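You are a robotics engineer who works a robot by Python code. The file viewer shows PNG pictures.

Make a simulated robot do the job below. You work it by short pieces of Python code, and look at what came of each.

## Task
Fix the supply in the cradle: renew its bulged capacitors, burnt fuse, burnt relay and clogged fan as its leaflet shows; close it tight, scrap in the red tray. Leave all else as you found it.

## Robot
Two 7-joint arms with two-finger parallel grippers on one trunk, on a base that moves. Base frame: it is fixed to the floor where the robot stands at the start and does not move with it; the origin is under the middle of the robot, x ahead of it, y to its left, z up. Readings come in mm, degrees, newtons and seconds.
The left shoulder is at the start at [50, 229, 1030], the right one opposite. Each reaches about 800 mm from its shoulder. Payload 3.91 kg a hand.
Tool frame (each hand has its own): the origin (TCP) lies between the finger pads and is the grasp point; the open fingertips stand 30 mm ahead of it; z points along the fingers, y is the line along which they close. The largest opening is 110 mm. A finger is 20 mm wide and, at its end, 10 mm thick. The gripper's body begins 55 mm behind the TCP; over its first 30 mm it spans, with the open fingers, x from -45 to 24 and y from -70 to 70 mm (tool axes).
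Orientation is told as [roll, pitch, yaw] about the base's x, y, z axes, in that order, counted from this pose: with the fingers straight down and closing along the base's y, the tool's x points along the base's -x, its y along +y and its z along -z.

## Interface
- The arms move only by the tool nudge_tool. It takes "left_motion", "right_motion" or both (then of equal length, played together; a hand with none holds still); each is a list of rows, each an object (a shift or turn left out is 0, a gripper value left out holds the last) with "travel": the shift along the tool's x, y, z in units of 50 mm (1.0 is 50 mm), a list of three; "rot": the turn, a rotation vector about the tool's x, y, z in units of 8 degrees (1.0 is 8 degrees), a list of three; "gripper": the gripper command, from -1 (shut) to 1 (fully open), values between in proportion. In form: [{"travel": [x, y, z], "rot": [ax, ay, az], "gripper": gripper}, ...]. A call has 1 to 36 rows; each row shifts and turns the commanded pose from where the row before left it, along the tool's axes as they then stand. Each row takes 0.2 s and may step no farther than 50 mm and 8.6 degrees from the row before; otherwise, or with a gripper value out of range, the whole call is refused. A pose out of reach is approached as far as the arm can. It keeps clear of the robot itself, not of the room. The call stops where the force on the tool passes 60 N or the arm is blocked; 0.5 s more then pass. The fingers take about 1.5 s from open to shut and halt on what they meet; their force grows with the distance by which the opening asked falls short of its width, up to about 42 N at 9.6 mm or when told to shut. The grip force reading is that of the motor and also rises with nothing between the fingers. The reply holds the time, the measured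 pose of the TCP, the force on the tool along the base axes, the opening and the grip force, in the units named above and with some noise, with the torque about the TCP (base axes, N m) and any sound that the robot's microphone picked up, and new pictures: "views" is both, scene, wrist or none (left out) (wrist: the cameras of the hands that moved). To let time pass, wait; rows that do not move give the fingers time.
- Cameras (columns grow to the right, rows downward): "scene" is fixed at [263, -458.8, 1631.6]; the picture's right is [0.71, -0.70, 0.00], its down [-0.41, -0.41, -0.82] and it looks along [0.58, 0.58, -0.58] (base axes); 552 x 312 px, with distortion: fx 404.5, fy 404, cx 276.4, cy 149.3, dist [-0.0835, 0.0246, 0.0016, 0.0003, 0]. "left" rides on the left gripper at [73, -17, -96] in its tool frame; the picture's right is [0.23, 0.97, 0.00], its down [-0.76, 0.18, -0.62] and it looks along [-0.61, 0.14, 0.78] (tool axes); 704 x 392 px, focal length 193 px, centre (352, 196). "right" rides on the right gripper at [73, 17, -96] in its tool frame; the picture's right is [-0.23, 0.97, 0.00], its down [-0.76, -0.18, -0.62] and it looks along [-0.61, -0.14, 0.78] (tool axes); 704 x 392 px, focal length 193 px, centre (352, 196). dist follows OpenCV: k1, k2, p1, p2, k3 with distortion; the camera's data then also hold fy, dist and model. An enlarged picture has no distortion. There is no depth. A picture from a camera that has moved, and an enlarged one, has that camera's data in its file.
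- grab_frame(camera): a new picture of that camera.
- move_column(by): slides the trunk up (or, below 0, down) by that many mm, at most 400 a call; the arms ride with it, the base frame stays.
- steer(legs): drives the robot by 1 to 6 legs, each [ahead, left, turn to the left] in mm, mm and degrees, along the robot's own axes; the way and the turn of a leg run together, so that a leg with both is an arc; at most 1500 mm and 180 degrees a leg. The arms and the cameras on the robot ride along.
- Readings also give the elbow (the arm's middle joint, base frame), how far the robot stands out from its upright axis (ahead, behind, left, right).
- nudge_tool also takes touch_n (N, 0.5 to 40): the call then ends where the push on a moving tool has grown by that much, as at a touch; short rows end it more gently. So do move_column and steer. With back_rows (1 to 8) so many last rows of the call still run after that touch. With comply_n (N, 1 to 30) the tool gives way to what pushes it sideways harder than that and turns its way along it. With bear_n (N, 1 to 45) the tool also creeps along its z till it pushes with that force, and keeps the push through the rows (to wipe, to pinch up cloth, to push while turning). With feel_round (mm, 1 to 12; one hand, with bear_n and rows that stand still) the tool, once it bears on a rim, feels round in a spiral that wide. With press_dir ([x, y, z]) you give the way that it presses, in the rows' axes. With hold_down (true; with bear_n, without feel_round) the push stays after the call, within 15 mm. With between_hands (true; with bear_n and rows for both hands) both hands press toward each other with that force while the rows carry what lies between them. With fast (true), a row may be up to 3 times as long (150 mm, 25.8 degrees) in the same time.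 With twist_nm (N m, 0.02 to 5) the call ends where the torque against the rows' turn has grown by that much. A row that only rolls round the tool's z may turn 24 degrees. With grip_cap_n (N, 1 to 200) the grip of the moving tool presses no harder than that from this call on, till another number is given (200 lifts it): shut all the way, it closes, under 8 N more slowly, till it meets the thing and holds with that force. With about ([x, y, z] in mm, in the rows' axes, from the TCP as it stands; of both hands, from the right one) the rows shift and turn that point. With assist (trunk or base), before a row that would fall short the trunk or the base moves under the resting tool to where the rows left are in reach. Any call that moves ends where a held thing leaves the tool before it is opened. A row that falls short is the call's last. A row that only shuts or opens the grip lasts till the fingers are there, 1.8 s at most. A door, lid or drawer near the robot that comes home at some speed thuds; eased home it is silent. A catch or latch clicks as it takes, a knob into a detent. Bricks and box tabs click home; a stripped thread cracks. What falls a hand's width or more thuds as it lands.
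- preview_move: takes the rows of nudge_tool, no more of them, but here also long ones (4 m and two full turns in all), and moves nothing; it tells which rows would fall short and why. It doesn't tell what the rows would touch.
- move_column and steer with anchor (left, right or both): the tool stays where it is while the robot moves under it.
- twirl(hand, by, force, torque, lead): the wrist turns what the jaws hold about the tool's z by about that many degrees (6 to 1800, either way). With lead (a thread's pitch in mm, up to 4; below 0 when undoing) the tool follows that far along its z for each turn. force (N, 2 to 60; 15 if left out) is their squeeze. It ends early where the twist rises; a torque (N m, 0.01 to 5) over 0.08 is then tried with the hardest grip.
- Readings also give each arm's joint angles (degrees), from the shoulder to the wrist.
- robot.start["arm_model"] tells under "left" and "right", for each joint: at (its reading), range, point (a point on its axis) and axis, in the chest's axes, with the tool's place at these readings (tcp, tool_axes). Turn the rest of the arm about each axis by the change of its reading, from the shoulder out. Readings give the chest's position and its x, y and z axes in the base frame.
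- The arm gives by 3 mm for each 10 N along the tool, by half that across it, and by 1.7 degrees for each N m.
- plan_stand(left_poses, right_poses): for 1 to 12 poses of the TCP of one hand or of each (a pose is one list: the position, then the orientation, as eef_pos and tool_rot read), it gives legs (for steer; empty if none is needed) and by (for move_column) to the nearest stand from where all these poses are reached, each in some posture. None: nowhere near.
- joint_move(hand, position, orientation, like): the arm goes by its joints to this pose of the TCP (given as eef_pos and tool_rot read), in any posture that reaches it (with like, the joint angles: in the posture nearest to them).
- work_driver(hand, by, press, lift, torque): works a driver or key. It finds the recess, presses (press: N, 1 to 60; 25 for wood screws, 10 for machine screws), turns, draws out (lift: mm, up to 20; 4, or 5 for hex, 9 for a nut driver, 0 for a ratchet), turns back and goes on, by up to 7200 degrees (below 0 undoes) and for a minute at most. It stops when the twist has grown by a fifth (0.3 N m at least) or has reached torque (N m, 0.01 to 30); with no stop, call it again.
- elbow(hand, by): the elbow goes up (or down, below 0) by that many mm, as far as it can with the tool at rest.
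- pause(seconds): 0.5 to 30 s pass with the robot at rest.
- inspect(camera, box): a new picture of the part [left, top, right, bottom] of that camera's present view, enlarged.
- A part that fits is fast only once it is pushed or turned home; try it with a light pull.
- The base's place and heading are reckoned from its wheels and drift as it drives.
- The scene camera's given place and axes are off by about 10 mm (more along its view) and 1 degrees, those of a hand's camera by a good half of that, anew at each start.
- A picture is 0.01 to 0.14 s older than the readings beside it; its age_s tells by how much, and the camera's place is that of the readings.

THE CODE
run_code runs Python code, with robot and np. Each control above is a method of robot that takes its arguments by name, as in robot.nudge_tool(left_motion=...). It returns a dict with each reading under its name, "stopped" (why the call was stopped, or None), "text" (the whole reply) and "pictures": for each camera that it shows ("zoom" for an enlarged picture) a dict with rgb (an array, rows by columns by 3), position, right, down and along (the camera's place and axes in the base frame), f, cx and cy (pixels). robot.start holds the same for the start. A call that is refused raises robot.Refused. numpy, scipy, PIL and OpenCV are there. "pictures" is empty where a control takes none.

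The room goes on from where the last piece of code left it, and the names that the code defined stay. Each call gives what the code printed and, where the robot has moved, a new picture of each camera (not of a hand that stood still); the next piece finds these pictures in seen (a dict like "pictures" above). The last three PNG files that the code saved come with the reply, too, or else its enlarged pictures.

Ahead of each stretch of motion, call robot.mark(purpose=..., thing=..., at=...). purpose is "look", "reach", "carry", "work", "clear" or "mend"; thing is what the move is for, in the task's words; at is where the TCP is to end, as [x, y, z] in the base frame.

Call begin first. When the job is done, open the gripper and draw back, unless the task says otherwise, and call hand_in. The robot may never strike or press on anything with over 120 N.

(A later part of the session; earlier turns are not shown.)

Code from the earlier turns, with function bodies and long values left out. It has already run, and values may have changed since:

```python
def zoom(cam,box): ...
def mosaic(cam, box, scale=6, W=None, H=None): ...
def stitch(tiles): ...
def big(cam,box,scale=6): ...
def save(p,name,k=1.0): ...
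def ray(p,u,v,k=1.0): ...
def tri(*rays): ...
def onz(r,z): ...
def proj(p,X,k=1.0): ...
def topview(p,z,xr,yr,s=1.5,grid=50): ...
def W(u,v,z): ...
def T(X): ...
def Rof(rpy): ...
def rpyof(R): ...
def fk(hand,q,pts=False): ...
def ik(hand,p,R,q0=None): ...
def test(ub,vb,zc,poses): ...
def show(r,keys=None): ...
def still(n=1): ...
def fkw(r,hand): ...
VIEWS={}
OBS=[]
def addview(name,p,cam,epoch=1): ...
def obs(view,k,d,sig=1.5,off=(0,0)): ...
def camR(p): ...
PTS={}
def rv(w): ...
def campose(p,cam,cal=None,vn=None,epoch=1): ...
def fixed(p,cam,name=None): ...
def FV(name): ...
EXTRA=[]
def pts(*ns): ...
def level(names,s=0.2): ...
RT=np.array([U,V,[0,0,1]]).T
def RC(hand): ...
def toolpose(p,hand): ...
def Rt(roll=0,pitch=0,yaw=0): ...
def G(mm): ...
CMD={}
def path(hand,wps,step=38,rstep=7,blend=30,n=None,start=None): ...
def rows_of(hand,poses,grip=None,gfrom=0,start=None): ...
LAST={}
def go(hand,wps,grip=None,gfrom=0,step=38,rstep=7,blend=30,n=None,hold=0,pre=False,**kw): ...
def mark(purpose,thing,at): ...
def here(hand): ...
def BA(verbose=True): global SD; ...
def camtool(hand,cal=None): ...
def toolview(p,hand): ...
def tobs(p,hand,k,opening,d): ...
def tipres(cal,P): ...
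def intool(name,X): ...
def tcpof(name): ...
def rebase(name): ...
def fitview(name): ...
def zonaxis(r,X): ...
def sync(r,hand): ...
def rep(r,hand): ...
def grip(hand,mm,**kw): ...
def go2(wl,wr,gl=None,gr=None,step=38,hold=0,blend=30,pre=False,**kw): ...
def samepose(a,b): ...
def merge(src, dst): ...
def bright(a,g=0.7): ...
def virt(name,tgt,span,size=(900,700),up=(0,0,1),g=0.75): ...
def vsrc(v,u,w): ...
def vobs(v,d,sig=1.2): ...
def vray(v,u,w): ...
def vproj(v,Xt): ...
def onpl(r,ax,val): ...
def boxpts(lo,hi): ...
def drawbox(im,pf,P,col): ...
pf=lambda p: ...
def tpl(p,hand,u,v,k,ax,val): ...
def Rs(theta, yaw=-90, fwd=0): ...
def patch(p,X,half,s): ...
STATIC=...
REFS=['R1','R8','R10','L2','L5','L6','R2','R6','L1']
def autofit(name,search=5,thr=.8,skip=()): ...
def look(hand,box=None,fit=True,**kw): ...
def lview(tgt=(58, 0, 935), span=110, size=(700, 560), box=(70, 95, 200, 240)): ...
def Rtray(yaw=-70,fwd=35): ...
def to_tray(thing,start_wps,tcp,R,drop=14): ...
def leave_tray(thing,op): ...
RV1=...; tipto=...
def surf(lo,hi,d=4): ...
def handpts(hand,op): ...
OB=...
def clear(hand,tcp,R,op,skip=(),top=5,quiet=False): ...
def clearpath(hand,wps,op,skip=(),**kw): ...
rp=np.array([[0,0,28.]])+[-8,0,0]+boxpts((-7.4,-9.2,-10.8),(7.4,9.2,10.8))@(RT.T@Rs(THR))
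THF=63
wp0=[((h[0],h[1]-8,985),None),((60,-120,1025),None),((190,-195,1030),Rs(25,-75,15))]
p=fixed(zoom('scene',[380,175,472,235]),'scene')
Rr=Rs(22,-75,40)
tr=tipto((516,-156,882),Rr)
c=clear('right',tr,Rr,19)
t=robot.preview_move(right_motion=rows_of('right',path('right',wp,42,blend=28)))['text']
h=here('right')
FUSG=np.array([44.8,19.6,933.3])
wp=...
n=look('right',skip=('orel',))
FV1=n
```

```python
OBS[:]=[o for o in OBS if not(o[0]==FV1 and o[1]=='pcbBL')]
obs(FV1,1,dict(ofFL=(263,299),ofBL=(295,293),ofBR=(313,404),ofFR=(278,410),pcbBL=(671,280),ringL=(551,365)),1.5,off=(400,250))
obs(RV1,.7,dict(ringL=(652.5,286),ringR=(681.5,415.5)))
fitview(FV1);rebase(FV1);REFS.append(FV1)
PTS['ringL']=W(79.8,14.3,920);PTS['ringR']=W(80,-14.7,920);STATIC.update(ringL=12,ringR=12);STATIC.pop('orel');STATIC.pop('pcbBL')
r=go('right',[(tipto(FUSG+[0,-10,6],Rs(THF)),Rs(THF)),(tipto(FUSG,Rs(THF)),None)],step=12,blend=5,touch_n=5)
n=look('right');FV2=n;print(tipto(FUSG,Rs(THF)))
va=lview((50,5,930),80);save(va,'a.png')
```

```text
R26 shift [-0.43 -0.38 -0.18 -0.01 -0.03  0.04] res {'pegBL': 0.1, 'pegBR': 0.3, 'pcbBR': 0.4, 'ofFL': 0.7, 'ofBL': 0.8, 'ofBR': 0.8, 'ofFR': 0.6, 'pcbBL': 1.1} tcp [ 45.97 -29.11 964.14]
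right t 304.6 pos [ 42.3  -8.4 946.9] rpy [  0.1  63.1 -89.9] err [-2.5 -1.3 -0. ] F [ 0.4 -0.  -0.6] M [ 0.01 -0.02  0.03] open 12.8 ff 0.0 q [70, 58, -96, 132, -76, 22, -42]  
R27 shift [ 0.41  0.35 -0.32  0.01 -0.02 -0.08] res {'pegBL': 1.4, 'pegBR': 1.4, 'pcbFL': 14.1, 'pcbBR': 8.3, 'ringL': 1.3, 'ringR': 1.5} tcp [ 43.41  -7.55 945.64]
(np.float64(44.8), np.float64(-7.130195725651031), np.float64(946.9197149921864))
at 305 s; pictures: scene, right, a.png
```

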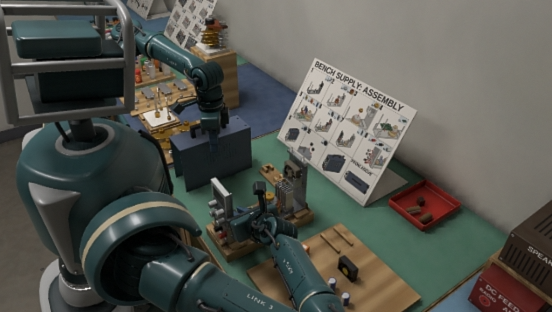

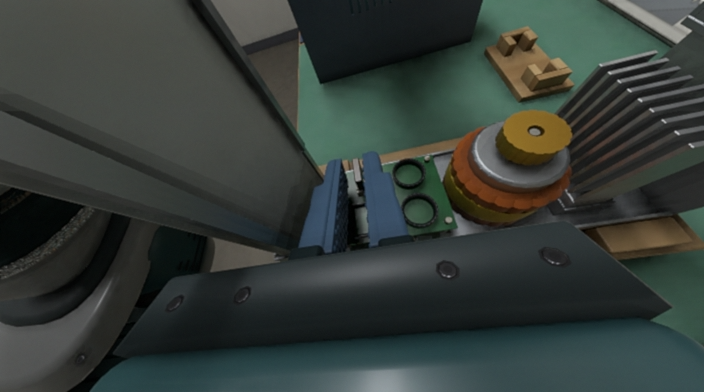

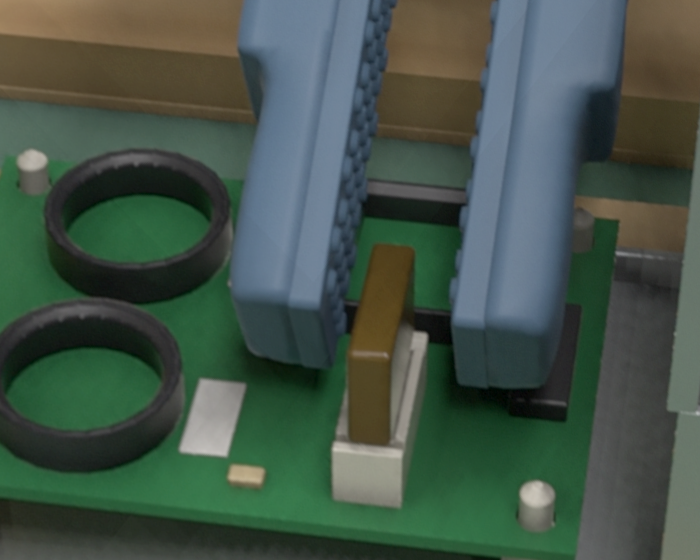

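```python
OBS[:]=[o for o in OBS if not(o[0]==FV2 and o[1] in('pcbFL','pcbBR'))];fitview(FV2);rebase(FV2)
for k in('pcbFL','pcbBR','pcbFR'): STATIC.pop(k,None)
g=np.array(tipto(FUSG,Rs(THF)))
r=go('right',[(g,Rs(THF))],grip=9,n=1)
r=grip('right',0)
n=look('right');FV3=n
mark("work","pull the burnt fuse",g+[0,0,16])
r=go('right',[(g+[0,0,16],None)],step=4,touch_n=30)
va=lview((48,10,932),70);save(va,'a.png')
```

```text
R27 shift [ 0.12  0.05  0.28  0.01 -0.01 -0.  ] res {'pegBL': 0.3, 'pegBR': 0.2, 'ringL': 0.1, 'ringR': 0.2} tcp [ 43.08  -7.94 946.23]
right t 305.3 pos [ 45.5  -7.1 948.4] rpy [ -0.6  62.8 -90.2] err [0.7 0.  1.5] F [-0.4  0.5 -0.2] M [ 0.02 -0.02 -0.01] open 8.5 ff 0.0 q [71, 58, -96, 131, -75, 23, -42]  
right t 305.9 pos [ 45.   -7.1 948.3] rpy [  0.   62.5 -89.6] err [0.2 0.1 1.4] F [0.5 0.4 0.9] M [ 0.02  0.02 -0.04] open 3.5 ff 42.1 q [71, 58, -96, 131, -76, 23, -42]  
R28 shift [ 0.24 -0.71  0.08 -0.03 -0.    0.03] res {'mL': 4.6, 'pegBL': 0.5, 'pegBR': 0.5, 'ringL': 1.1, 'ringR': 0.9} tcp [ 44.71  -7.04 947.97]
right t 307.5 pos [ 44.8  -6.7 964.9] rpy [  0.   62.5 -89.6] err [-0.   0.4  2. ] F [-1.1 -0.2 -0.1] M [ 0.01 -0.01 -0.02] open 3.5 ff 41.8 q [73, 58, -95, 133, -75, 24, -39]  ['heard: pop']
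at 307 s; pictures: scene, right, a.png
```

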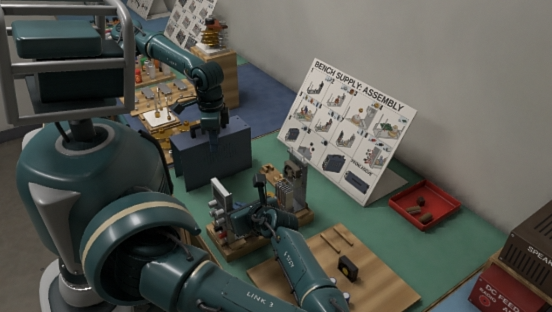

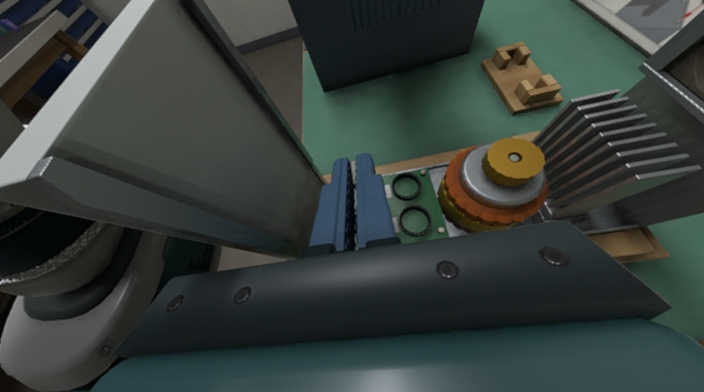

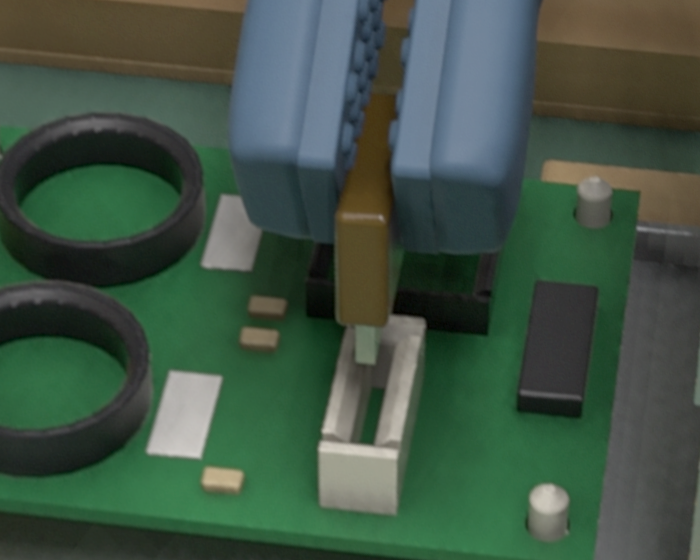

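```python
v1=virt('R8',(135.4,-354,880),45,(420,360));v2=virt('L1',(135.4,-354,880),45,(420,360));v3=virt('R8',(144.4,-139.4,885),50,(420,360),up=(1,0,0));v4=virt('S',(144.4,-139.4,885),50,(420,360))
v5=virt('R8',(190,-244,895),80,(420,360),up=(1,0,0));v6=virt('B',(190,-244,895),80,(420,360))
save(np.vstack([np.hstack([v1['rgb'],v3['rgb'],v5['rgb']]),np.hstack([v2['rgb'],v4['rgb'],v6['rgb']])]),'a.png')
OB['s4']=((505,-175,865),(545,-140,887))
Rr=Rs(18,-75,35);tr=tipto((484,-149,880),Rr);c=clear('right',tr,Rr,10)
fp=(boxpts((42.5,6,916.5),(47,24.3,936.6))-[44.7,-7.04,947.97])@(RT.T@Rs(THF));q=np.array(tr)+fp@(RT.T@Rr).T;print(q.min(0),q.max(0))
p=fixed(zoom('scene',[380,175,472,235]),'scene');save(p,'b.png',.8)
```

```text
[(-0.0, 'finger-1', 'trayF'), (1.3, 'finger-1', 's2'), (4.7, 'finger-1', 'trayfloor'), (6.1, 'finger1', 's4'), (6.1, 'finger1', 'trayL')]
[ 476.76 -171.13  867.8 ] [ 497.67 -143.72  891.32]
at 307 s; pictures: a.png, b.png
```

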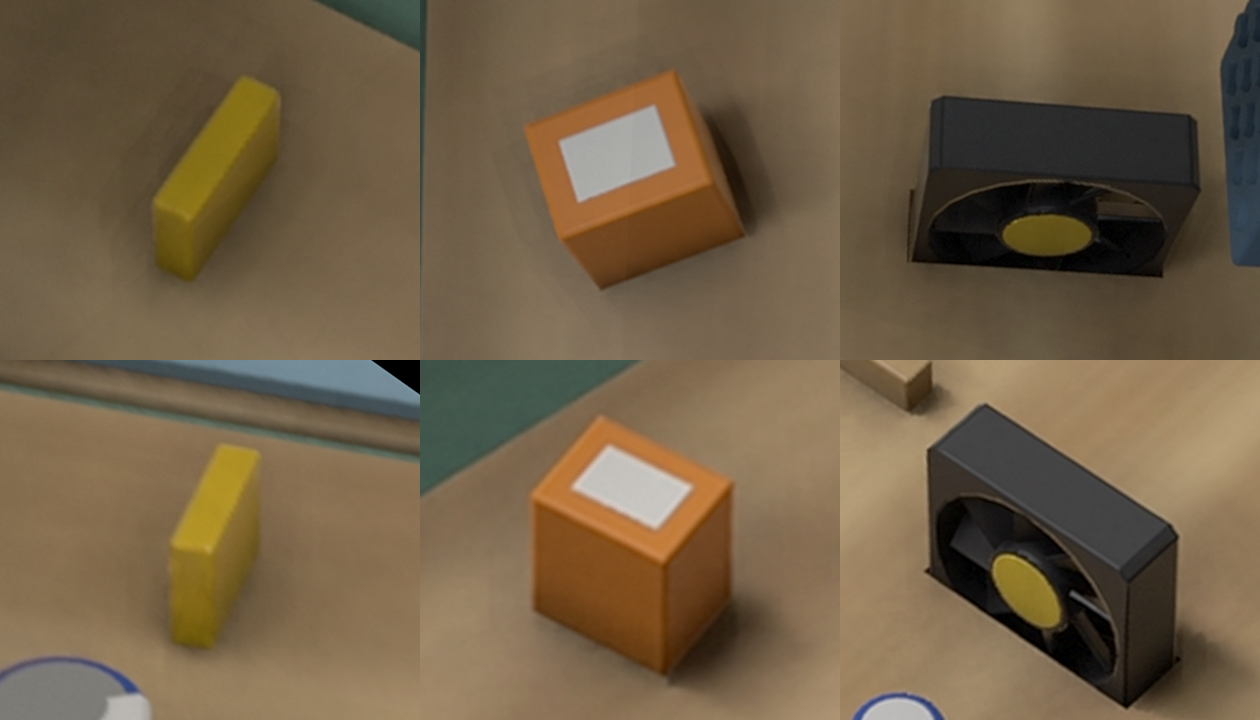

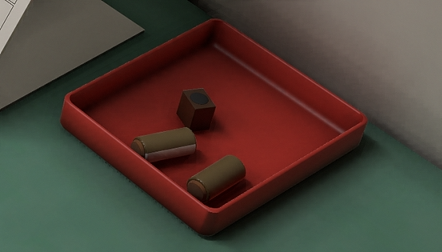

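```python
vobs(v1,dict(nfFL=(188,216),nfBL=(155,201),nfBR=(246,77),nfFR=(279,90),nfb=(191,279)));vobs(v2,dict(nfFL=(212,188),nfBL=(172,186),nfBR=(220,85),nfFR=(260,90),nfb=(212,287)))
vobs(v3,dict(nrBL=(105,127),nrBR=(255,70),nrFR=(292,179),nrFL=(142,238),nrbFL=(181,289),nrbFR=(325,235)));vobs(v4,dict(nrFL=(112,136),nrBL=(182,57),nrBR=(314,123),nrFR=(246,201),nrbFR=(246,316),nrbFL=(115,250)))
def onz_all(n,z): return [T(onz(ray(FV(o[0]),o[2],o[3]),z)).round(1).tolist() for o in OBS if o[1]==n]
zb=PTS['bFL'][2];print('board',zb)
print('nfb',onz_all('nfb',zb),'nrb',onz_all('nrbFL',zb),onz_all('nrbFR',zb))
for n in('nfFL','nfBL','nfBR','nfFR'): print(n,onz_all(n,zb+13.3))
for n in('nrFL','nrBL','nrBR','nrFR'): print(n,onz_all(n,zb+21.6))
print(T(onz(ray(p,197,100,.8),883)))
OB['s4']=((512,-180,865),(540,-152,887))
Rr=Rs(18,-75,35);tr=tipto((488,-148,882),Rr);c=clear('right',tr,Rr,10)
h=here('right');wp=[((h[0],h[1]-15,975),None),((55,-115,1005),None),((190,-195,1020),Rs(35,-80,15)),((tr[0]-45,tr[1]-10,tr[2]+75),Rr),(tr,Rr)]
clearpath('right',wp,4,blend=24)
t=robot.preview_move(right_motion=rows_of('right',path('right',wp,42,blend=24)))['text'];print(t)
if c[0]>0.5 and 'every row' in t:
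    mark("carry","burnt fuse to the red tray",tr)
    r=go('right',wp,blend=24,step=42,hold=1)
```

```text
board 872.1176105578986
nfb [[133.2, -346.4, 872.1], [132.8, -345.9, 872.1]] nrb [[135.1, -132.9, 872.1], [135.6, -132.1, 872.1]] [[140.8, -151.0, 872.1], [141.2, -150.1, 872.1]]
nfFL [[133.3, -346.1, 885.4], [132.7, -345.8, 885.4]]
nfBL [[137.3, -346.0, 885.4], [136.9, -345.0, 885.4]]
nfBR [[137.1, -364.2, 885.4], [137.2, -363.7, 885.4]]
nfFR [[133.2, -364.7, 885.4], [132.8, -364.1, 885.4]]
nrFL [[134.9, -133.4, 893.7], [135.0, -132.6, 893.7]]
nrBL [[148.9, -128.7, 893.7], [149.3, -128.1, 893.7]]
nrBR [[154.4, -146.7, 893.7], [154.7, -146.2, 893.7]]
nrFR [[140.7, -151.0, 893.7], [140.8, -150.4, 893.7]]
[ 525.72 -172.73  883.  ]
[(3.0, 'finger-1', 's2'), (4.2, 'finger-1', 'trayF'), (5.3, 'finger1', 'trayL'), (6.7, 'finger-1', 'trayfloor'), (9.6, 'finger1', 's4')]
path [((4.2, 'finger-1', 's2'), 17), ((6.7, 'finger-1', 's2'), 16), ((15.0, 'finger-1', 'postR'), 0)]
every row is in reach
right t 311.2 pos [ 473.2 -152.6  909. ] rpy [ 38.5   5.2 -67. ] err [1.6 4.6 3.6] F [-0.3 -0.8  0.9] M [ 0.02 -0.02  0.02] open 3.5 ff 42.0 q [76, 17, -79, 33, -91, 46, -101]
at 311 s; pictures: scene, right
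```

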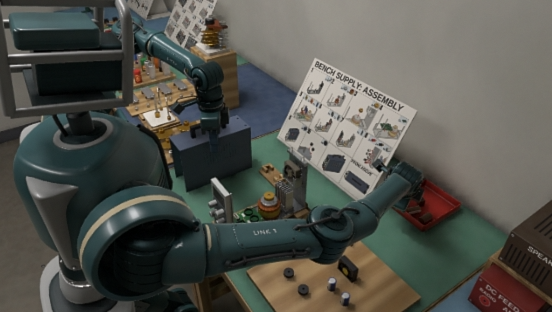

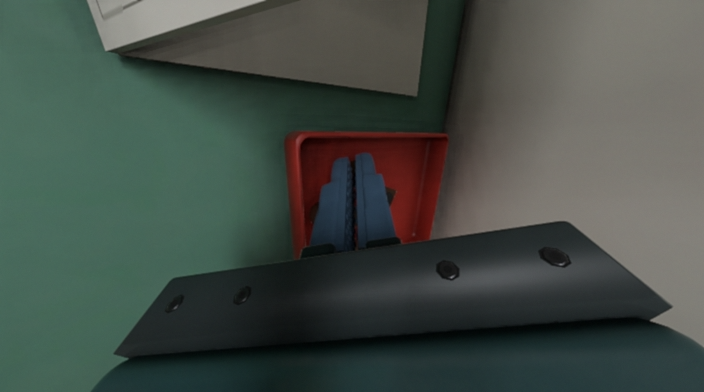

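```python
h=here('right');mark("clear","burnt fuse",(h[0]-40,h[1]-10,h[2]+65));grip('right',13)
p=zoom('right',[295,135,412,200]);save(bright(p['rgb'],.7),'a.png',.7)
```

```text
right t 311.8 pos [ 473.  -152.7  908.6] rpy [ 38.5   5.2 -67. ] err [1.4 4.6 3.2] F [ 0.4 -0.3 -0.4] M [-0.01 -0.01 -0.03] open 12.9 ff 0.1 q [76, 17, -79, 34, -91, 46, -101]
at 312 s; pictures: scene, right, a.png
```

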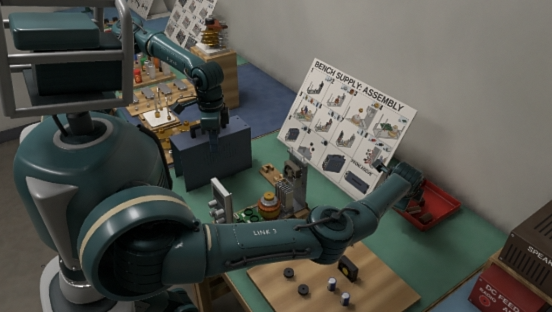

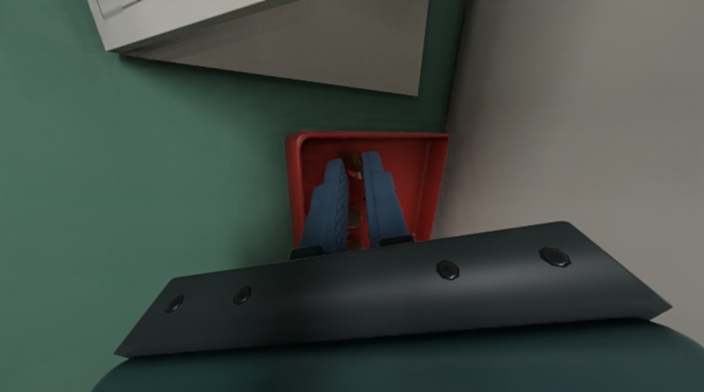

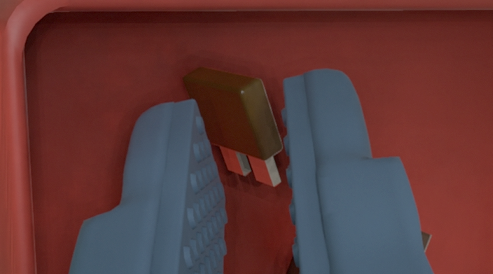

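```python
sync(LAST['r'],'right');h=here('right')
print('radio',T(onz(ray(FV('B'),1393,528),862)),T(onz(ray(FV('B'),1470,380),862)))
NFG=np.array([135.0,-350.4,883.4])
wp=[((h[0]-35,h[1]-10,h[2]+65),None),((260,-260,1000),Rs(35,-85,10)),((145,-375,965),Rs(THF)),(tipto(NFG+[0,-17,17],Rs(THF)),None)]
OB['radio']=((290,-900,862),(640,-400,1100))
clearpath('right',wp,13,blend=25,skip=('s1','s2','s3','s4','trayfloor'))
t=robot.preview_move(right_motion=rows_of('right',path('right',wp,42,blend=25)))['text'];print(t)
if 'every row' in t:
    mark("reach","new fuse",tipto(NFG,Rs(THF)))
    r=go('right',wp,blend=25,step=42,hold=1)
    n=look('right',[240,20,500,215]);NF1=n
    save(bright(VIEWS[n]['p']['rgb'],.75),'a.png',.5)
```

```text
radio [ 374.52 -444.17  862.  ] [ 456.15 -420.61  862.  ]
path [((9.7, 'finger-1', 'trayL'), 0), ((19.1, 'finger-1', 'board'), 14), ((27.2, 'body', 'radio'), 8)]
every row is in reach
right t 315.0 pos [ 132.  -395.7  915.5] rpy [  0.   63.2 -90.2] err [-3.  -1.5  1.5] F [0.5 0.5 0.6] M [-0.02  0.03  0.01] open 12.9 ff 0.1 q [52, 75, -73, 66, -29, 89, -114]  
R29 shift [ 0.15 -1.   -0.09  0.02  0.04  0.09] res {'nut1': 0.7, 'nut2': 1.0, 'h1': 0.3, 'h2': 0.2, 'bFL': 1.0, 'cap1': 1.6} tcp [ 133.79 -397.51  913.17]
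at 315 s; pictures: scene, right, a.png
```

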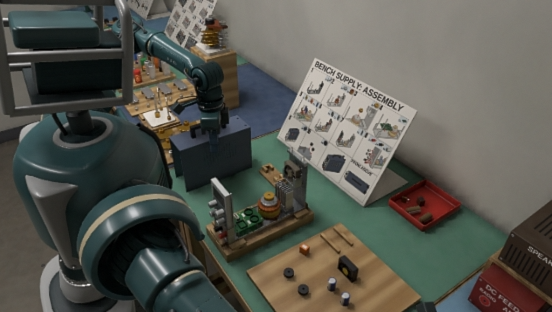

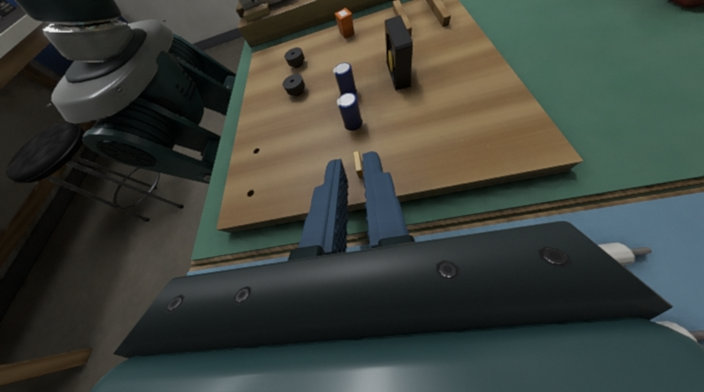

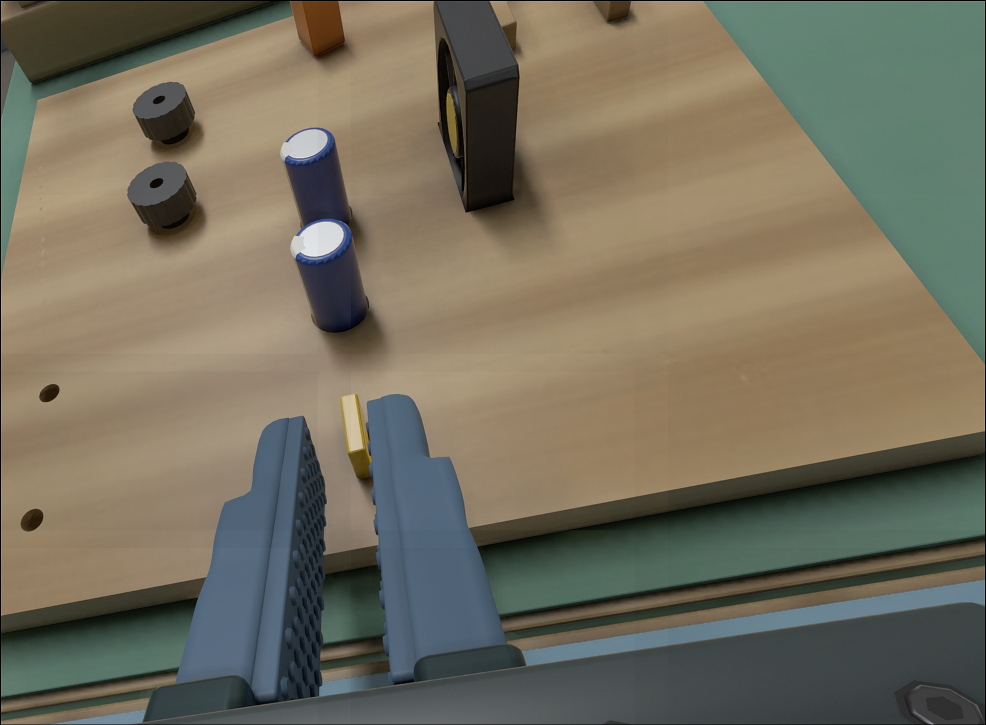

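```python
obs(NF1,.5,dict(nfFL=(341,397),nfBL=(357,394),nfBR=(366,447),nfFR=(349,451),cap1=(309,145),cap2=(323,239),nut1=(159,100),nut2=(156,183),h2=(49,393),h1=(32,520),bFL=(38,100)),1.0)
EXTRA.append(level(['nfFL','nfBL','nfBR','nfFR'],.2));EXTRA.append(level(['nrFL','nrBL','nrBR','nrFR'],.2));EXTRA.append(level(['nrbFL','nrbFR','nfb','h1'],.2))
REFS.append(NF1);BA();pts('nfFL','nfBL','nfBR','nfFR','nrFL','nrBR','cap1','cap2','h1','ringL','ofFL','ofBR');rebase(NF1)
nf=np.mean([T(PTS[k]) for k in('nfFL','nfBL','nfBR','nfFR')],0);print(nf,here('right'))
NFG=nf+[0,4.6,-2.0]
r=go('right',[(tipto(NFG+[0,-8,6],Rs(THF)),Rs(THF)),(tipto(NFG,Rs(THF)),None)],step=12,blend=5,touch_n=4)
n=look('right',[240,60,450,215]);NF2=n;print(tipto(NFG,Rs(THF)))
save(bright(VIEWS[n]['p']['rgb'][450:800,500:900],.75),'a.png',1.3)
```

```text
cost 119.8 n 937 {'xa': 9.66, 'dy': 0.96, 'zt': 29.35}
right [-1.5   1.01 11.21  0.72 -0.31  0.27] +- [0.21 0.36 0.5  0.07 0.07 0.07]
left [ 5.45  0.56 -2.79 -0.02  0.07  0.51] +- [0.27 0.44 0.61 0.09 0.07 0.07]
  R22 [('pcbBL', [-4.6, 3.9])]
  R28 [('mL', [-5.8, 2.3])]
nfFL [ 132.72 -345.41  886.47] [0.48 0.64 0.65]
nfBL [ 137.02 -345.2   886.25] [0.48 0.64 0.65]
nfBR [ 137.01 -363.15  886.5 ] [0.49 0.66 0.65]
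nfFR [ 132.7  -363.42  886.59] [0.49 0.66 0.65]
nrFL [ 134.34 -133.32  895.2 ] [0.53 0.49 0.98]
nrBR [ 153.92 -146.7   895.19] [0.58 0.49 0.98]
cap1 [ 135.26 -254.5   899.53] [0.42 0.55 0.59]
cap2 [ 135.26 -299.46  899.64] [0.45 0.6  0.6 ]
h1 [  30.21 -354.87  872.86] [0.52 0.66 0.63]
ringL [ 78.84  11.68 925.4 ] [0.68 1.31 2.42]
ofFL [ 42.51  24.28 937.07] [0.27 0.32 0.48]
ofBR [ 47.02   6.11 936.87] [0.27 0.32 0.48]
[ 134.86 -354.29  886.45] [ 133.46 -396.87  913.57]
right t 316.6 pos [ 133.9 -375.7  899.6] rpy [ -0.7  62.7 -90.7] err [-1.   0.8  1.5] F [ 0.3  0.2 -0.2] M [0.01 0.01 0.  ] open 12.9 ff 0.1 q [51, 74, -73, 70, -30, 85, -113]  
R30 shift [-0.09  0.85  1.12  0.05  0.   -0.01] res {'nut2': 0.2, 'cap2': 0.2} tcp [ 135.36 -375.54  898.26]
(np.float64(134.86085093997283), np.float64(-376.4244254547163), np.float64(898.0695500515792))
at 317 s; pictures: scene, right, a.png
```

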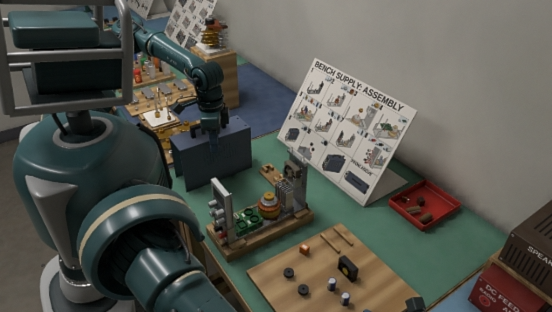

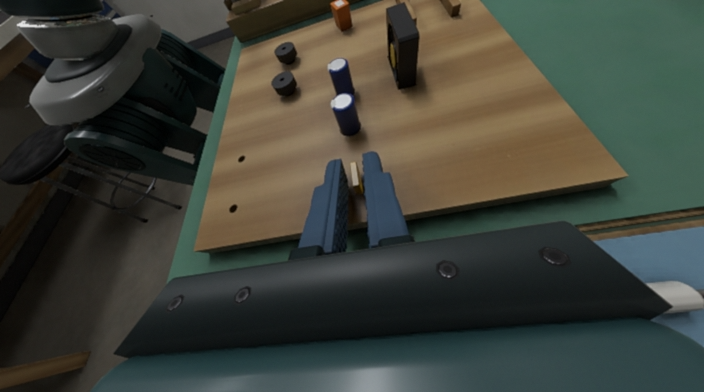

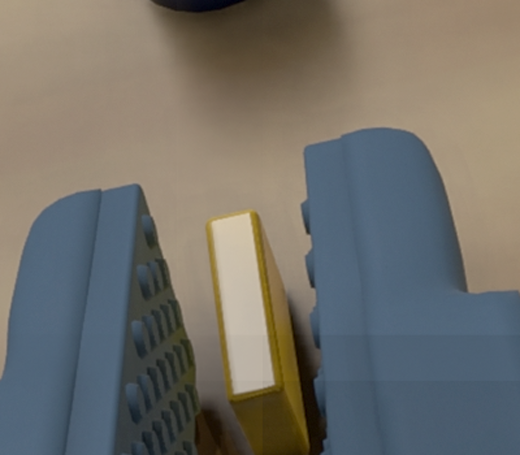

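```python
def fixpt(n,X,s=.3):
    def g(cal,P): return (P[n][2]-P['mL'][2]-X)/s if n in P else 0.
    return g
EXTRA.append(fixpt('ringL',5.0));EXTRA.append(fixpt('ringR',5.0))
obs(NF2,1.3,dict(nfFL=(207,220),nfBL=(256,209),nfBR=(279,390),nfFR=(229,402)),1.5,off=(500,450))
OBS[:]=[o for o in OBS if (o[0],o[1]) not in(('R22','pcbBL'),('R28','mL'))]
fitview(NF2)
print([intool(NF2,PTS[k]).round(2).tolist() for k in('nfFL','nfBL','nfBR','nfFR')])
print([intool(FV3,PTS[k]).round(2).tolist() for k in('ofFL','ofBL','ofBR','ofFR')])
save(np.zeros((8,8,3),np.uint8),'n.png')
```

```text
R30 shift [0.33 1.14 0.62 0.1  0.01 0.09] res {'nut2': 0.8, 'cap2': 1.1, 'nfFL': 2.2, 'nfBL': 2.1, 'nfBR': 1.8, 'nfFR': 1.5} tcp [ 135.6  -375.11  897.8 ]
[[3.5, -2.81, 31.61], [3.43, 1.49, 31.88], [-4.57, 1.49, 15.8], [-4.64, -2.82, 15.54]]
[[4.37, -1.92, 32.68], [4.15, 2.38, 32.75], [-4.19, 2.48, 16.61], [-4.0, -1.94, 16.53]]
at 317 s; pictures: n.png
```

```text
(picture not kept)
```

```python
rebase(NF2);r=grip('right',0)
h=here('right')
mark("carry","new fuse to its holder",tipto(FUSG,Rs(THF)))
r=go('right',[((h[0],h[1],h[2]+14),None)],step=6,touch_n=12)
PF=big('right',[300,135,410,195]);save(bright(PF['rgb'],.7),'a.png',.7)
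fc_tool=np.mean([intool(NF2,PTS[k]) for k in('nfFL','nfBL','nfBR','nfFR')],0);fc_tool[1]=0
Rf=CMD['right'][1].copy();print(rpyof(RT.T@Rf),fc_tool)
of=np.mean([T(PTS[k]) for k in('ofFL','ofBL','ofBR','ofFR')],0);print(of)
FUS_TCP=of-(RT.T@Rf)@fc_tool;print(FUS_TCP)
h=here('right');wp=[((h[0],h[1]-5,985),None),((55,-130,1000),None),(FUS_TCP+[0,-25,26],None),(FUS_TCP+[0,0,13],None)]
clearpath('right',wp,4,blend=14)
if not r['stopped']:
    r=go('right',wp,blend=14,step=36,hold=2)
    n=look('right');FI1=n
    va=lview((48,10,932),70);save(va,'b.png')
```

```text
right t 317.2 pos [ 133.8 -376.2  899.4] rpy [ -0.7  62.7 -90.7] err [-1.8 -1.1  1.6] F [-0.1 -0.   0. ] M [-0.01 -0.   -0.02] open 3.8 ff 41.6 q [51, 74, -73, 70, -30, 85, -114]  
right t 318.3 pos [ 134.5 -375.9  913.9] rpy [ -0.7  62.7 -90.7] err [-1.1 -0.8  2.1] F [0.5 0.5 0.7] M [-0.02  0.01  0.02] open 3.8 ff 42.0 q [52, 75, -72, 71, -30, 85, -112]  
[ -0.95  62.75 -90.88] [-0.57  0.   23.71]
[ 44.73  15.19 936.96]
[ 44.81  -5.62 948.32]
path [((5.5, 'body', 'postR'), 13), ((14.5, 'finger-1', 'postR'), 12), ((15.6, 'finger-1', 'postR'), 11)]
right t 321.8 pos [ 39.4  -5.6 961.2] rpy [ -0.7  62.7 -90.7] err [-5.4  0.  -0.1] F [-0.2 -0.6  0.2] M [-0.01 -0.01 -0.05] open 3.8 ff 42.2 q [63, 58, -85, 133, -81, 28, -36]  
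R31 shift [ 0.25  0.85 -0.18  0.02  0.    0.  ] res {'mR': 0.8, 'mL': 0.3, 'pegBL': 0.1, 'pegBR': 1.0, 'ringL': 1.0, 'ringR': 0.4} tcp [ 41.13  -5.44 961.5 ]
at 322 s; pictures: scene, right, a.png, b.png
```

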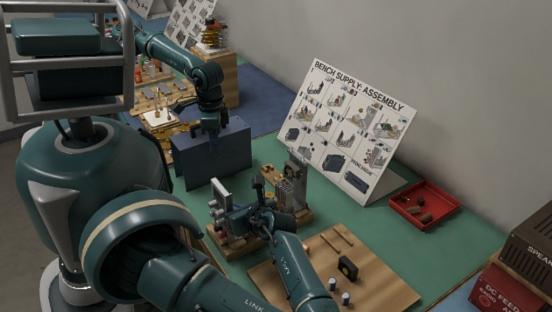

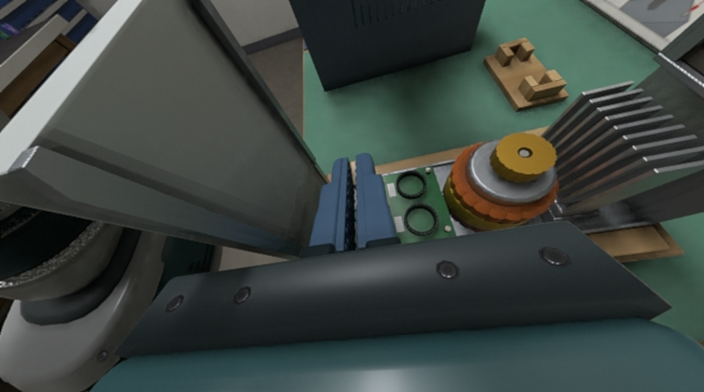

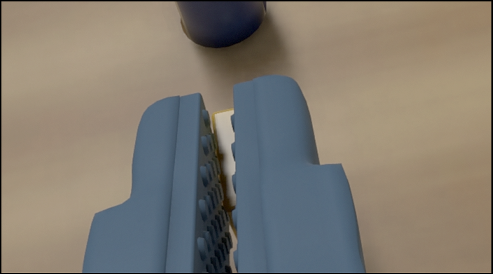

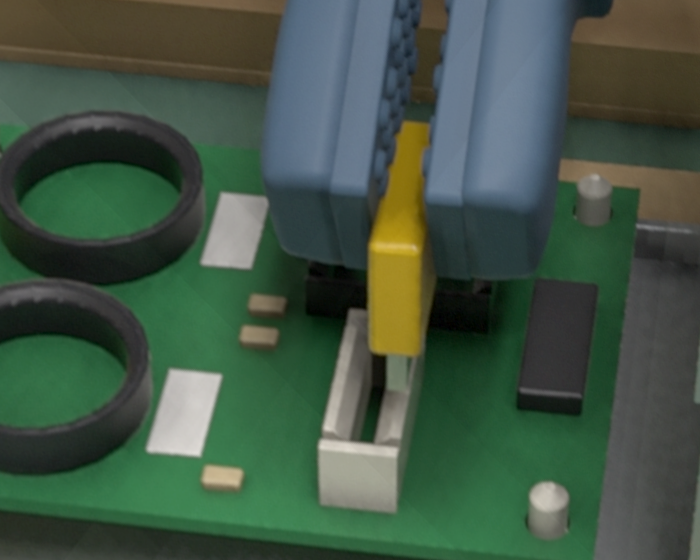

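```python
rebase(FI1)
r=go('right',[(FUS_TCP+[0,0,8.5],None)],n=2,hold=1)
n=look('right');FI2=n;print(FUS_TCP)
def lview(tgt=(58,0,935),span=110,size=(700,560),box=(70,95,200,240)):
    addview('Lnow',big('left',list(box)),'left');OBS[:]=[o for o in OBS if o[0]!='Lnow'];autofit('Lnow',search=3)
    OBS[:]=[o for o in OBS if o[0]!='Lnow']
    return virt('Lnow',tgt,span,size)
va=lview((45,15,927),40,(600,560))
im=va['rgb'].copy()
for dz,col in((8.5,(255,0,0)),):
    drawbox(im,lambda p:vproj(va,p),boxpts((42.5,6.1,923.4+dz),(47,24.3,936.96+dz)),col)
save(im,'a.png')
```

```text
right t 322.6 pos [ 44.9  -6.4 958.4] rpy [ -0.7  62.7 -90.7] err [ 0.1 -0.8  1.6] F [-0.7  0.8 -0.6] M [ 0.01  0.02 -0.05] open 3.8 ff 42.1 q [62, 58, -85, 132, -80, 28, -38]  
R32 shift [-0.56  0.43  0.13  0.02  0.02 -0.01] res {'pegBL': 0.2, 'pegBR': 0.4, 'ringL': 0.7, 'ringR': 0.4} tcp [ 45.63  -6.62 957.38]
[ 44.81  -5.62 948.32]
Lnow shift [ 0.53 -0.13  0.47 -0.04 -0.02  0.07] res {'mL': 0.3, 'smL': 0.1, 'sm1': 0.2, 'pegFL': 0.0, 'pegBL': 0.1, 'pegBR': 1.1, 'pegFR': 0.1, 'rel': 0.8} tcp [  84.38  199.42 1030.88]
at 323 s; pictures: scene, right, a.png
```

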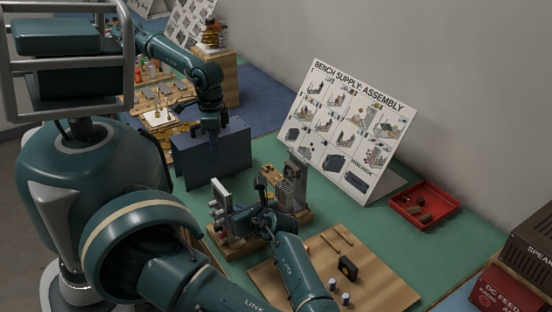

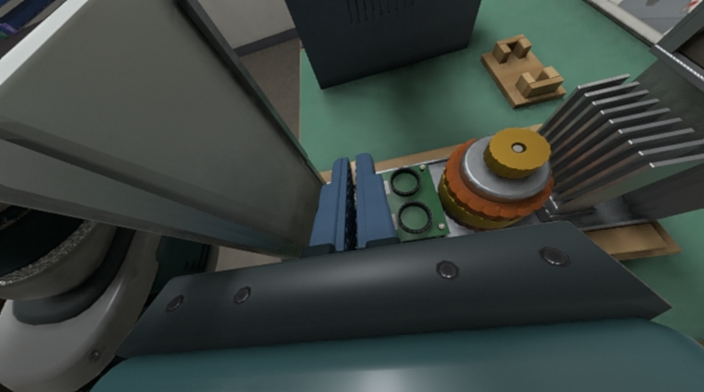

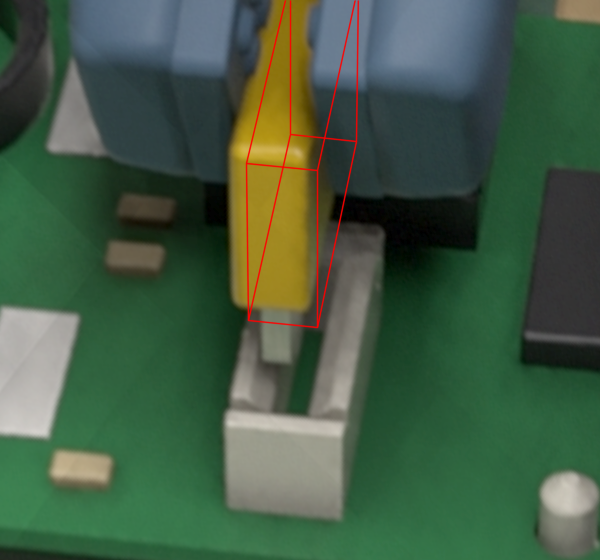

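```python
rebase(FI2)
mark("work","press the new fuse into its holder",FUS_TCP)
r=go('right',[(FUS_TCP+[0.15,-0.1,8],None),(FUS_TCP+[0.15,-0.1,-4],None)],step=2,blend=0,touch_n=14)
n=look('right');FI3=n
va=lview((45,15,927),40,(500,460));im=va['rgb'].copy()
drawbox(im,lambda p:vproj(va,p),boxpts((42.5,6.1,923.4),(47,24.3,936.96)),(255,0,0));save(im,'a.png')
```

```text
right t 324.4 pos [ 44.4  -5.6 949.6] rpy [ -0.4  63.2 -90.3] err [-0.6  0.1  5.3] F [-1.3 -0.1  8.9] M [0.15 0.03 0.02] open 3.8 ff 41.3 q [60, 58, -85, 131, -80, 28, -40]  ['heard: snap']
R33 shift [-0.67  0.01  0.04 -0.01  0.03  0.03] res {'mL': 4.4, 'pegBL': 0.5, 'pegBR': 0.6, 'ringL': 1.8, 'ringR': 0.9} tcp [ 44.54  -6.39 948.19]
Lnow shift [ 0.39 -0.17  0.5  -0.05 -0.02  0.08] res {'mL': 0.4, 'smL': 0.3, 'pegFL': 0.1, 'pegBL': 0.2, 'pegBR': 1.1, 'pegFR': 0.2, 'rel': 1.0} tcp [  83.81  199.28 1030.94]
at 324 s; pictures: scene, right, a.png
```

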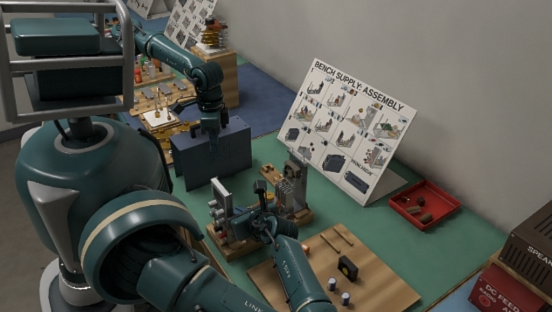

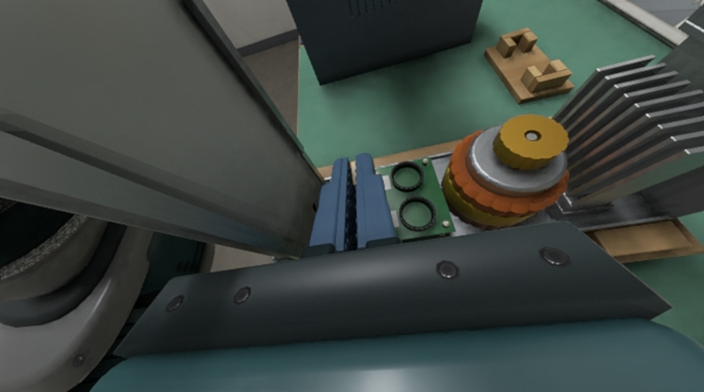

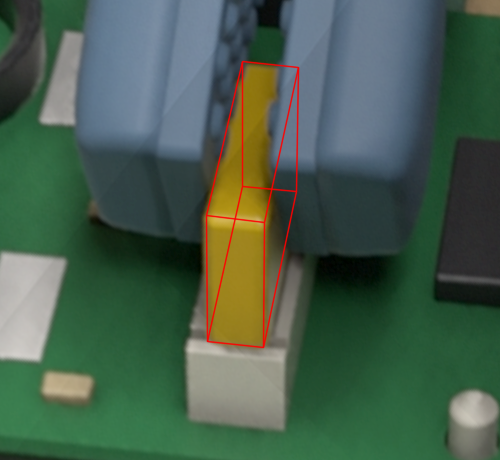

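```python
obs(NF1,.5,dict(nrbFR=(344,41),nrbFL=(301,46)),2) if False else None
nr=np.mean([T(PTS[k]) for k in('nrFL','nrBL','nrBR','nrFR')],0);nr[2]=PTS['h1'][2]+21.8
e1=T(PTS['nrBL'])-T(PTS['nrFL'])+T(PTS['nrBR'])-T(PTS['nrFR']);e2=T(PTS['nrBL'])-T(PTS['nrBR'])+T(PTS['nrFL'])-T(PTS['nrFR'])
YR=(np.degrees(np.arctan2(e1[1],e1[0]))+np.degrees(np.arctan2(-e2[0],e2[1])))/2;print(nr,YR)
orl=np.mean([T(PTS[k]) for k in('orFL','orBL','orBR','orFR')],0);print(orl)
def Rz(a): return rv([0,0,np.radians(a)])
f=FV(NF1);zt=PTS['h1'][2]+38.5
print('fan',[onpl(ray(f,*q,.5),2,zt).tolist() for q in((466,79),(517,64))],[onpl(ray(f,*q,.5),2,872.9).tolist() for q in((467,210),(513,199))])
OB['nfan']=((182.5,-268.5,872),(198.5,-220,912));OB['fuse']=((42.4,6,920),(47.1,24.4,937))
for th in(47,43,40):
    d=np.array([0,6.9,-6.1]);Rn=RT@Rz(YR)@RT.T@Rs(th)
    print(th);clear('right',tipto(nr+Rz(YR)@d,Rn),Rn,24,skip=('nrel',),top=4);clear('right',tipto(orl+d,Rs(th)),Rs(th),21,top=5)
save(np.zeros((8,8,3),np.uint8),'n.png')
```

```text
[ 144.19 -139.93  894.66] 17.64381326400518
[ 44.8  -13.75 936.88]
fan [[183.0, -265.8, 911.4], [197.1, -265.8, 911.4]] [[182.3, -269.1, 872.9], [197.5, -269.6, 872.9]]
47
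[(6.4, 'back', 'nfan'), (8.8, 'finger-1', 'board'), (8.8, 'finger1', 'board'), (19.2, 'finger-1', 'table')]
[(3.3, 'finger-1', 'rsock'), (3.4, 'finger1', 'rsock'), (4.7, 'finger1', 'rings'), (6.0, 'finger-1', 'postR'), (8.5, 'finger-1', 'pcb')]
43
[(9.3, 'finger-1', 'board'), (9.3, 'finger1', 'board'), (13.2, 'back', 'nfan'), (19.7, 'finger-1', 'table')]
[(3.8, 'finger-1', 'rsock'), (3.9, 'finger1', 'rsock'), (5.1, 'finger1', 'rings'), (6.0, 'finger-1', 'postR'), (9.0, 'finger-1', 'pcb')]
40
[(9.7, 'finger-1', 'board'), (9.7, 'finger1', 'board'), (18.2, 'back', 'nfan'), (20.1, 'finger-1', 'table')]
[(4.2, 'finger-1', 'rsock'), (4.3, 'finger1', 'rsock'), (5.1, 'body', 'postR'), (5.4, 'finger1', 'rings'), (6.0, 'finger-1', 'postR')]
at 324 s; pictures: n.png
```

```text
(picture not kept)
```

```python
THR=43;Rn=RT@Rz(YR)@RT.T@Rs(THR);dG=np.array([0,6.9,-6.1]);NRG=nr+Rz(YR)@dG
h=here('right');mark("clear","new fuse",h+[0,-25,25])
rows=rows_of('right',[(CMD['right'][0]+[0,0,3.5],CMD['right'][1])])+[{'gripper':G(13)}]
r=robot.nudge_tool(right_motion=rows);CMD['right'][0]=CMD['right'][0]+[0,0,3.5];rep(r,'right')
t,R=tcpof(FI3);CMD['right'][0]=t+[0,0,0.5]
h=here('right')
wp=[(h+[0,-22,24],None),((70,-125,995),Rs(50)),(tipto(NRG+Rz(YR)@[0,-22,50],Rn),Rn),(tipto(NRG+Rz(YR)@[0,-14,22],Rn),Rn)]
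clearpath('right',wp,25,blend=14)
mark("reach","new relay",tipto(NRG,Rn))
r=go('right',wp,grip=25,gfrom=2,blend=14,step=34,hold=1)
n=look('right',[240,40,480,215],skip=());NR1=n
save(bright(VIEWS[n]['p']['rgb'][450:950,450:950],.75),'a.png',1)
va=lview((48,5,927),60,(500,400));save(va,'b.png')
```

```text
right t 325.3 pos [ 45.1  -6.5 950.1] rpy [ -0.7  62.8 -90.5] err [ 0.2 -0.7  2.3] F [ 0.5 -0.2  0.3] M [-0.03  0.01  0.  ] open 12.8 ff 0.1 q [61, 58, -85, 131, -80, 28, -39]  
path [((3.7, 'finger-1', 'postR'), 0), ((9.5, 'finger-1', 'postR'), 1), ((9.5, 'finger1', 'nrel'), 8)]
right t 327.6 pos [ 152.5 -165.8  933.6] rpy [  0.4  43.  -71.4] err [-0.1  0.4  1.1] F [-0.   0.2  0.5] M [-0.01 -0.02  0.03] open 24.9 ff 0.1 q [68, 59, -77, 99, -60, 73, -78]  
R34 shift [ 0.49 -0.83 -1.12 -0.01 -0.07  0.07] res {'nut1': 0.7, 'bBL': 0.4, 'rel': 0.6} tcp [ 153.66 -165.8   932.29]
Lnow shift [ 0.37  0.25  0.63 -0.07 -0.01  0.09] res {'mR': 0.1, 'mL': 0.2, 'smR': 0.3, 'smL': 0.1, 'sm1': 0.0, 'pegFL': 0.0, 'pegBL': 0.1, 'pegBR': 1.3, 'pegFR': 0.2, 'nut1': 0.3, 'nut2': 0.2, 'rel': 0.6, 'cap1': 0.7, 'cap2': 0.6} tcp [  84.19  199.65 1031.06]
at 328 s; pictures: scene, right, a.png, b.png
```

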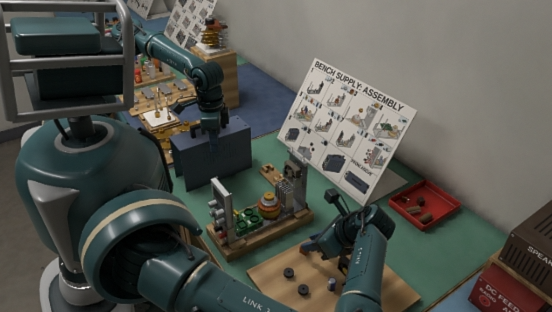

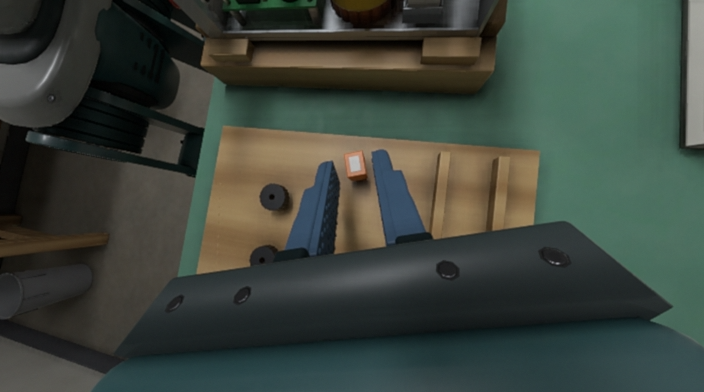

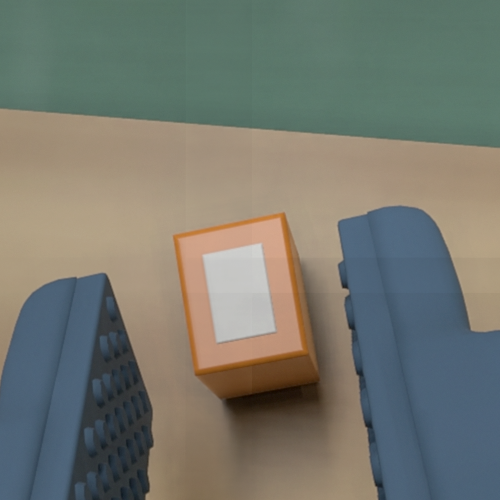

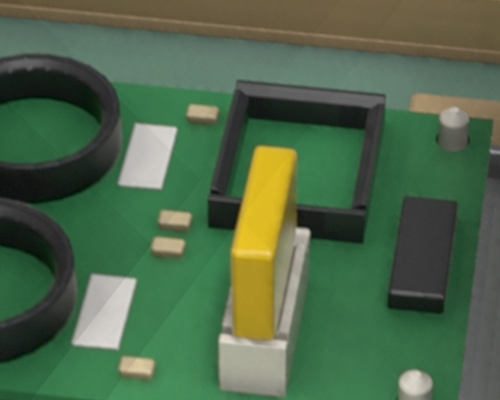

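```python
obs(NR1,1,dict(nrFL=(173,236),nrBL=(285,212),nrBR=(308,353),nrFR=(195,375),rel=(239.5,293),nrbFR=(222,400)),1.5,off=(450,450))
fitview(NR1);rebase(NR1);f=FV(NR1)
c=np.array([onpl(ray(f,450+a,450+b),2,nr[2]) for a,b in((173,236),(285,212),(308,353),(195,375))]);print(c,c.mean(0))
e1=c[1]-c[0]+c[2]-c[3];e2=c[0]-c[3]+c[1]-c[2];YR=(np.degrees(np.arctan2(e1[1],e1[0]))+np.degrees(np.arctan2(-e2[0],e2[1])))/2;print(YR)
nr=c.mean(0);Rn=RT@Rz(YR)@RT.T@Rs(THR);NRG=nr+Rz(YR)@dG
r=go('right',[(tipto(NRG+Rz(YR)@[0,-5,9],Rn),Rn),(tipto(NRG,Rn),None)],grip=21,step=12,blend=5)
n=look('right',[240,40,480,215]);NR2=n;print(tipto(NRG,Rn),intool(NR2,W(*nr)))
```

```text
R34 shift [ 0.44 -0.78 -1.22 -0.01 -0.09  0.07] res {'nut1': 0.5, 'bBL': 0.2, 'nrFL': 0.9, 'nrBL': 1.8, 'nrBR': 1.4, 'nrFR': 1.1, 'rel': 1.2, 'nrbFR': 2.8} tcp [ 153.65 -165.74  932.18]
[[ 134.3 -133.   894.7]
 [ 148.6 -128.4  894.7]
 [ 154.1 -146.4  894.7]
 [ 139.9 -151.   894.7]] [ 144.22 -139.7   894.7 ]
17.513359027792745
right t 328.7 pos [ 148.5 -154.2  911.1] rpy [ -0.6  43.  -72.7] err [ 0.2 -1.5  0.6] F [ 0.6 -0.2  0.1] M [-0.01  0.02 -0.01] open 21.0 ff 0.0 q [66, 58, -78, 100, -62, 70, -77]  
R35 shift [-0.06 -1.5  -1.81 -0.03 -0.03  0.03] res {'nut1': 0.5, 'rel': 0.4} tcp [ 148.42 -153.2   910.29]
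(np.float64(148.3055710314548), np.float64(-152.6314038606224), np.float64(910.5406110485751)) [-0.3   0.14 21.04]
at 329 s; pictures: scene, right, 493_zoom.png, 494_zoom.png, 495_zoom.png
```

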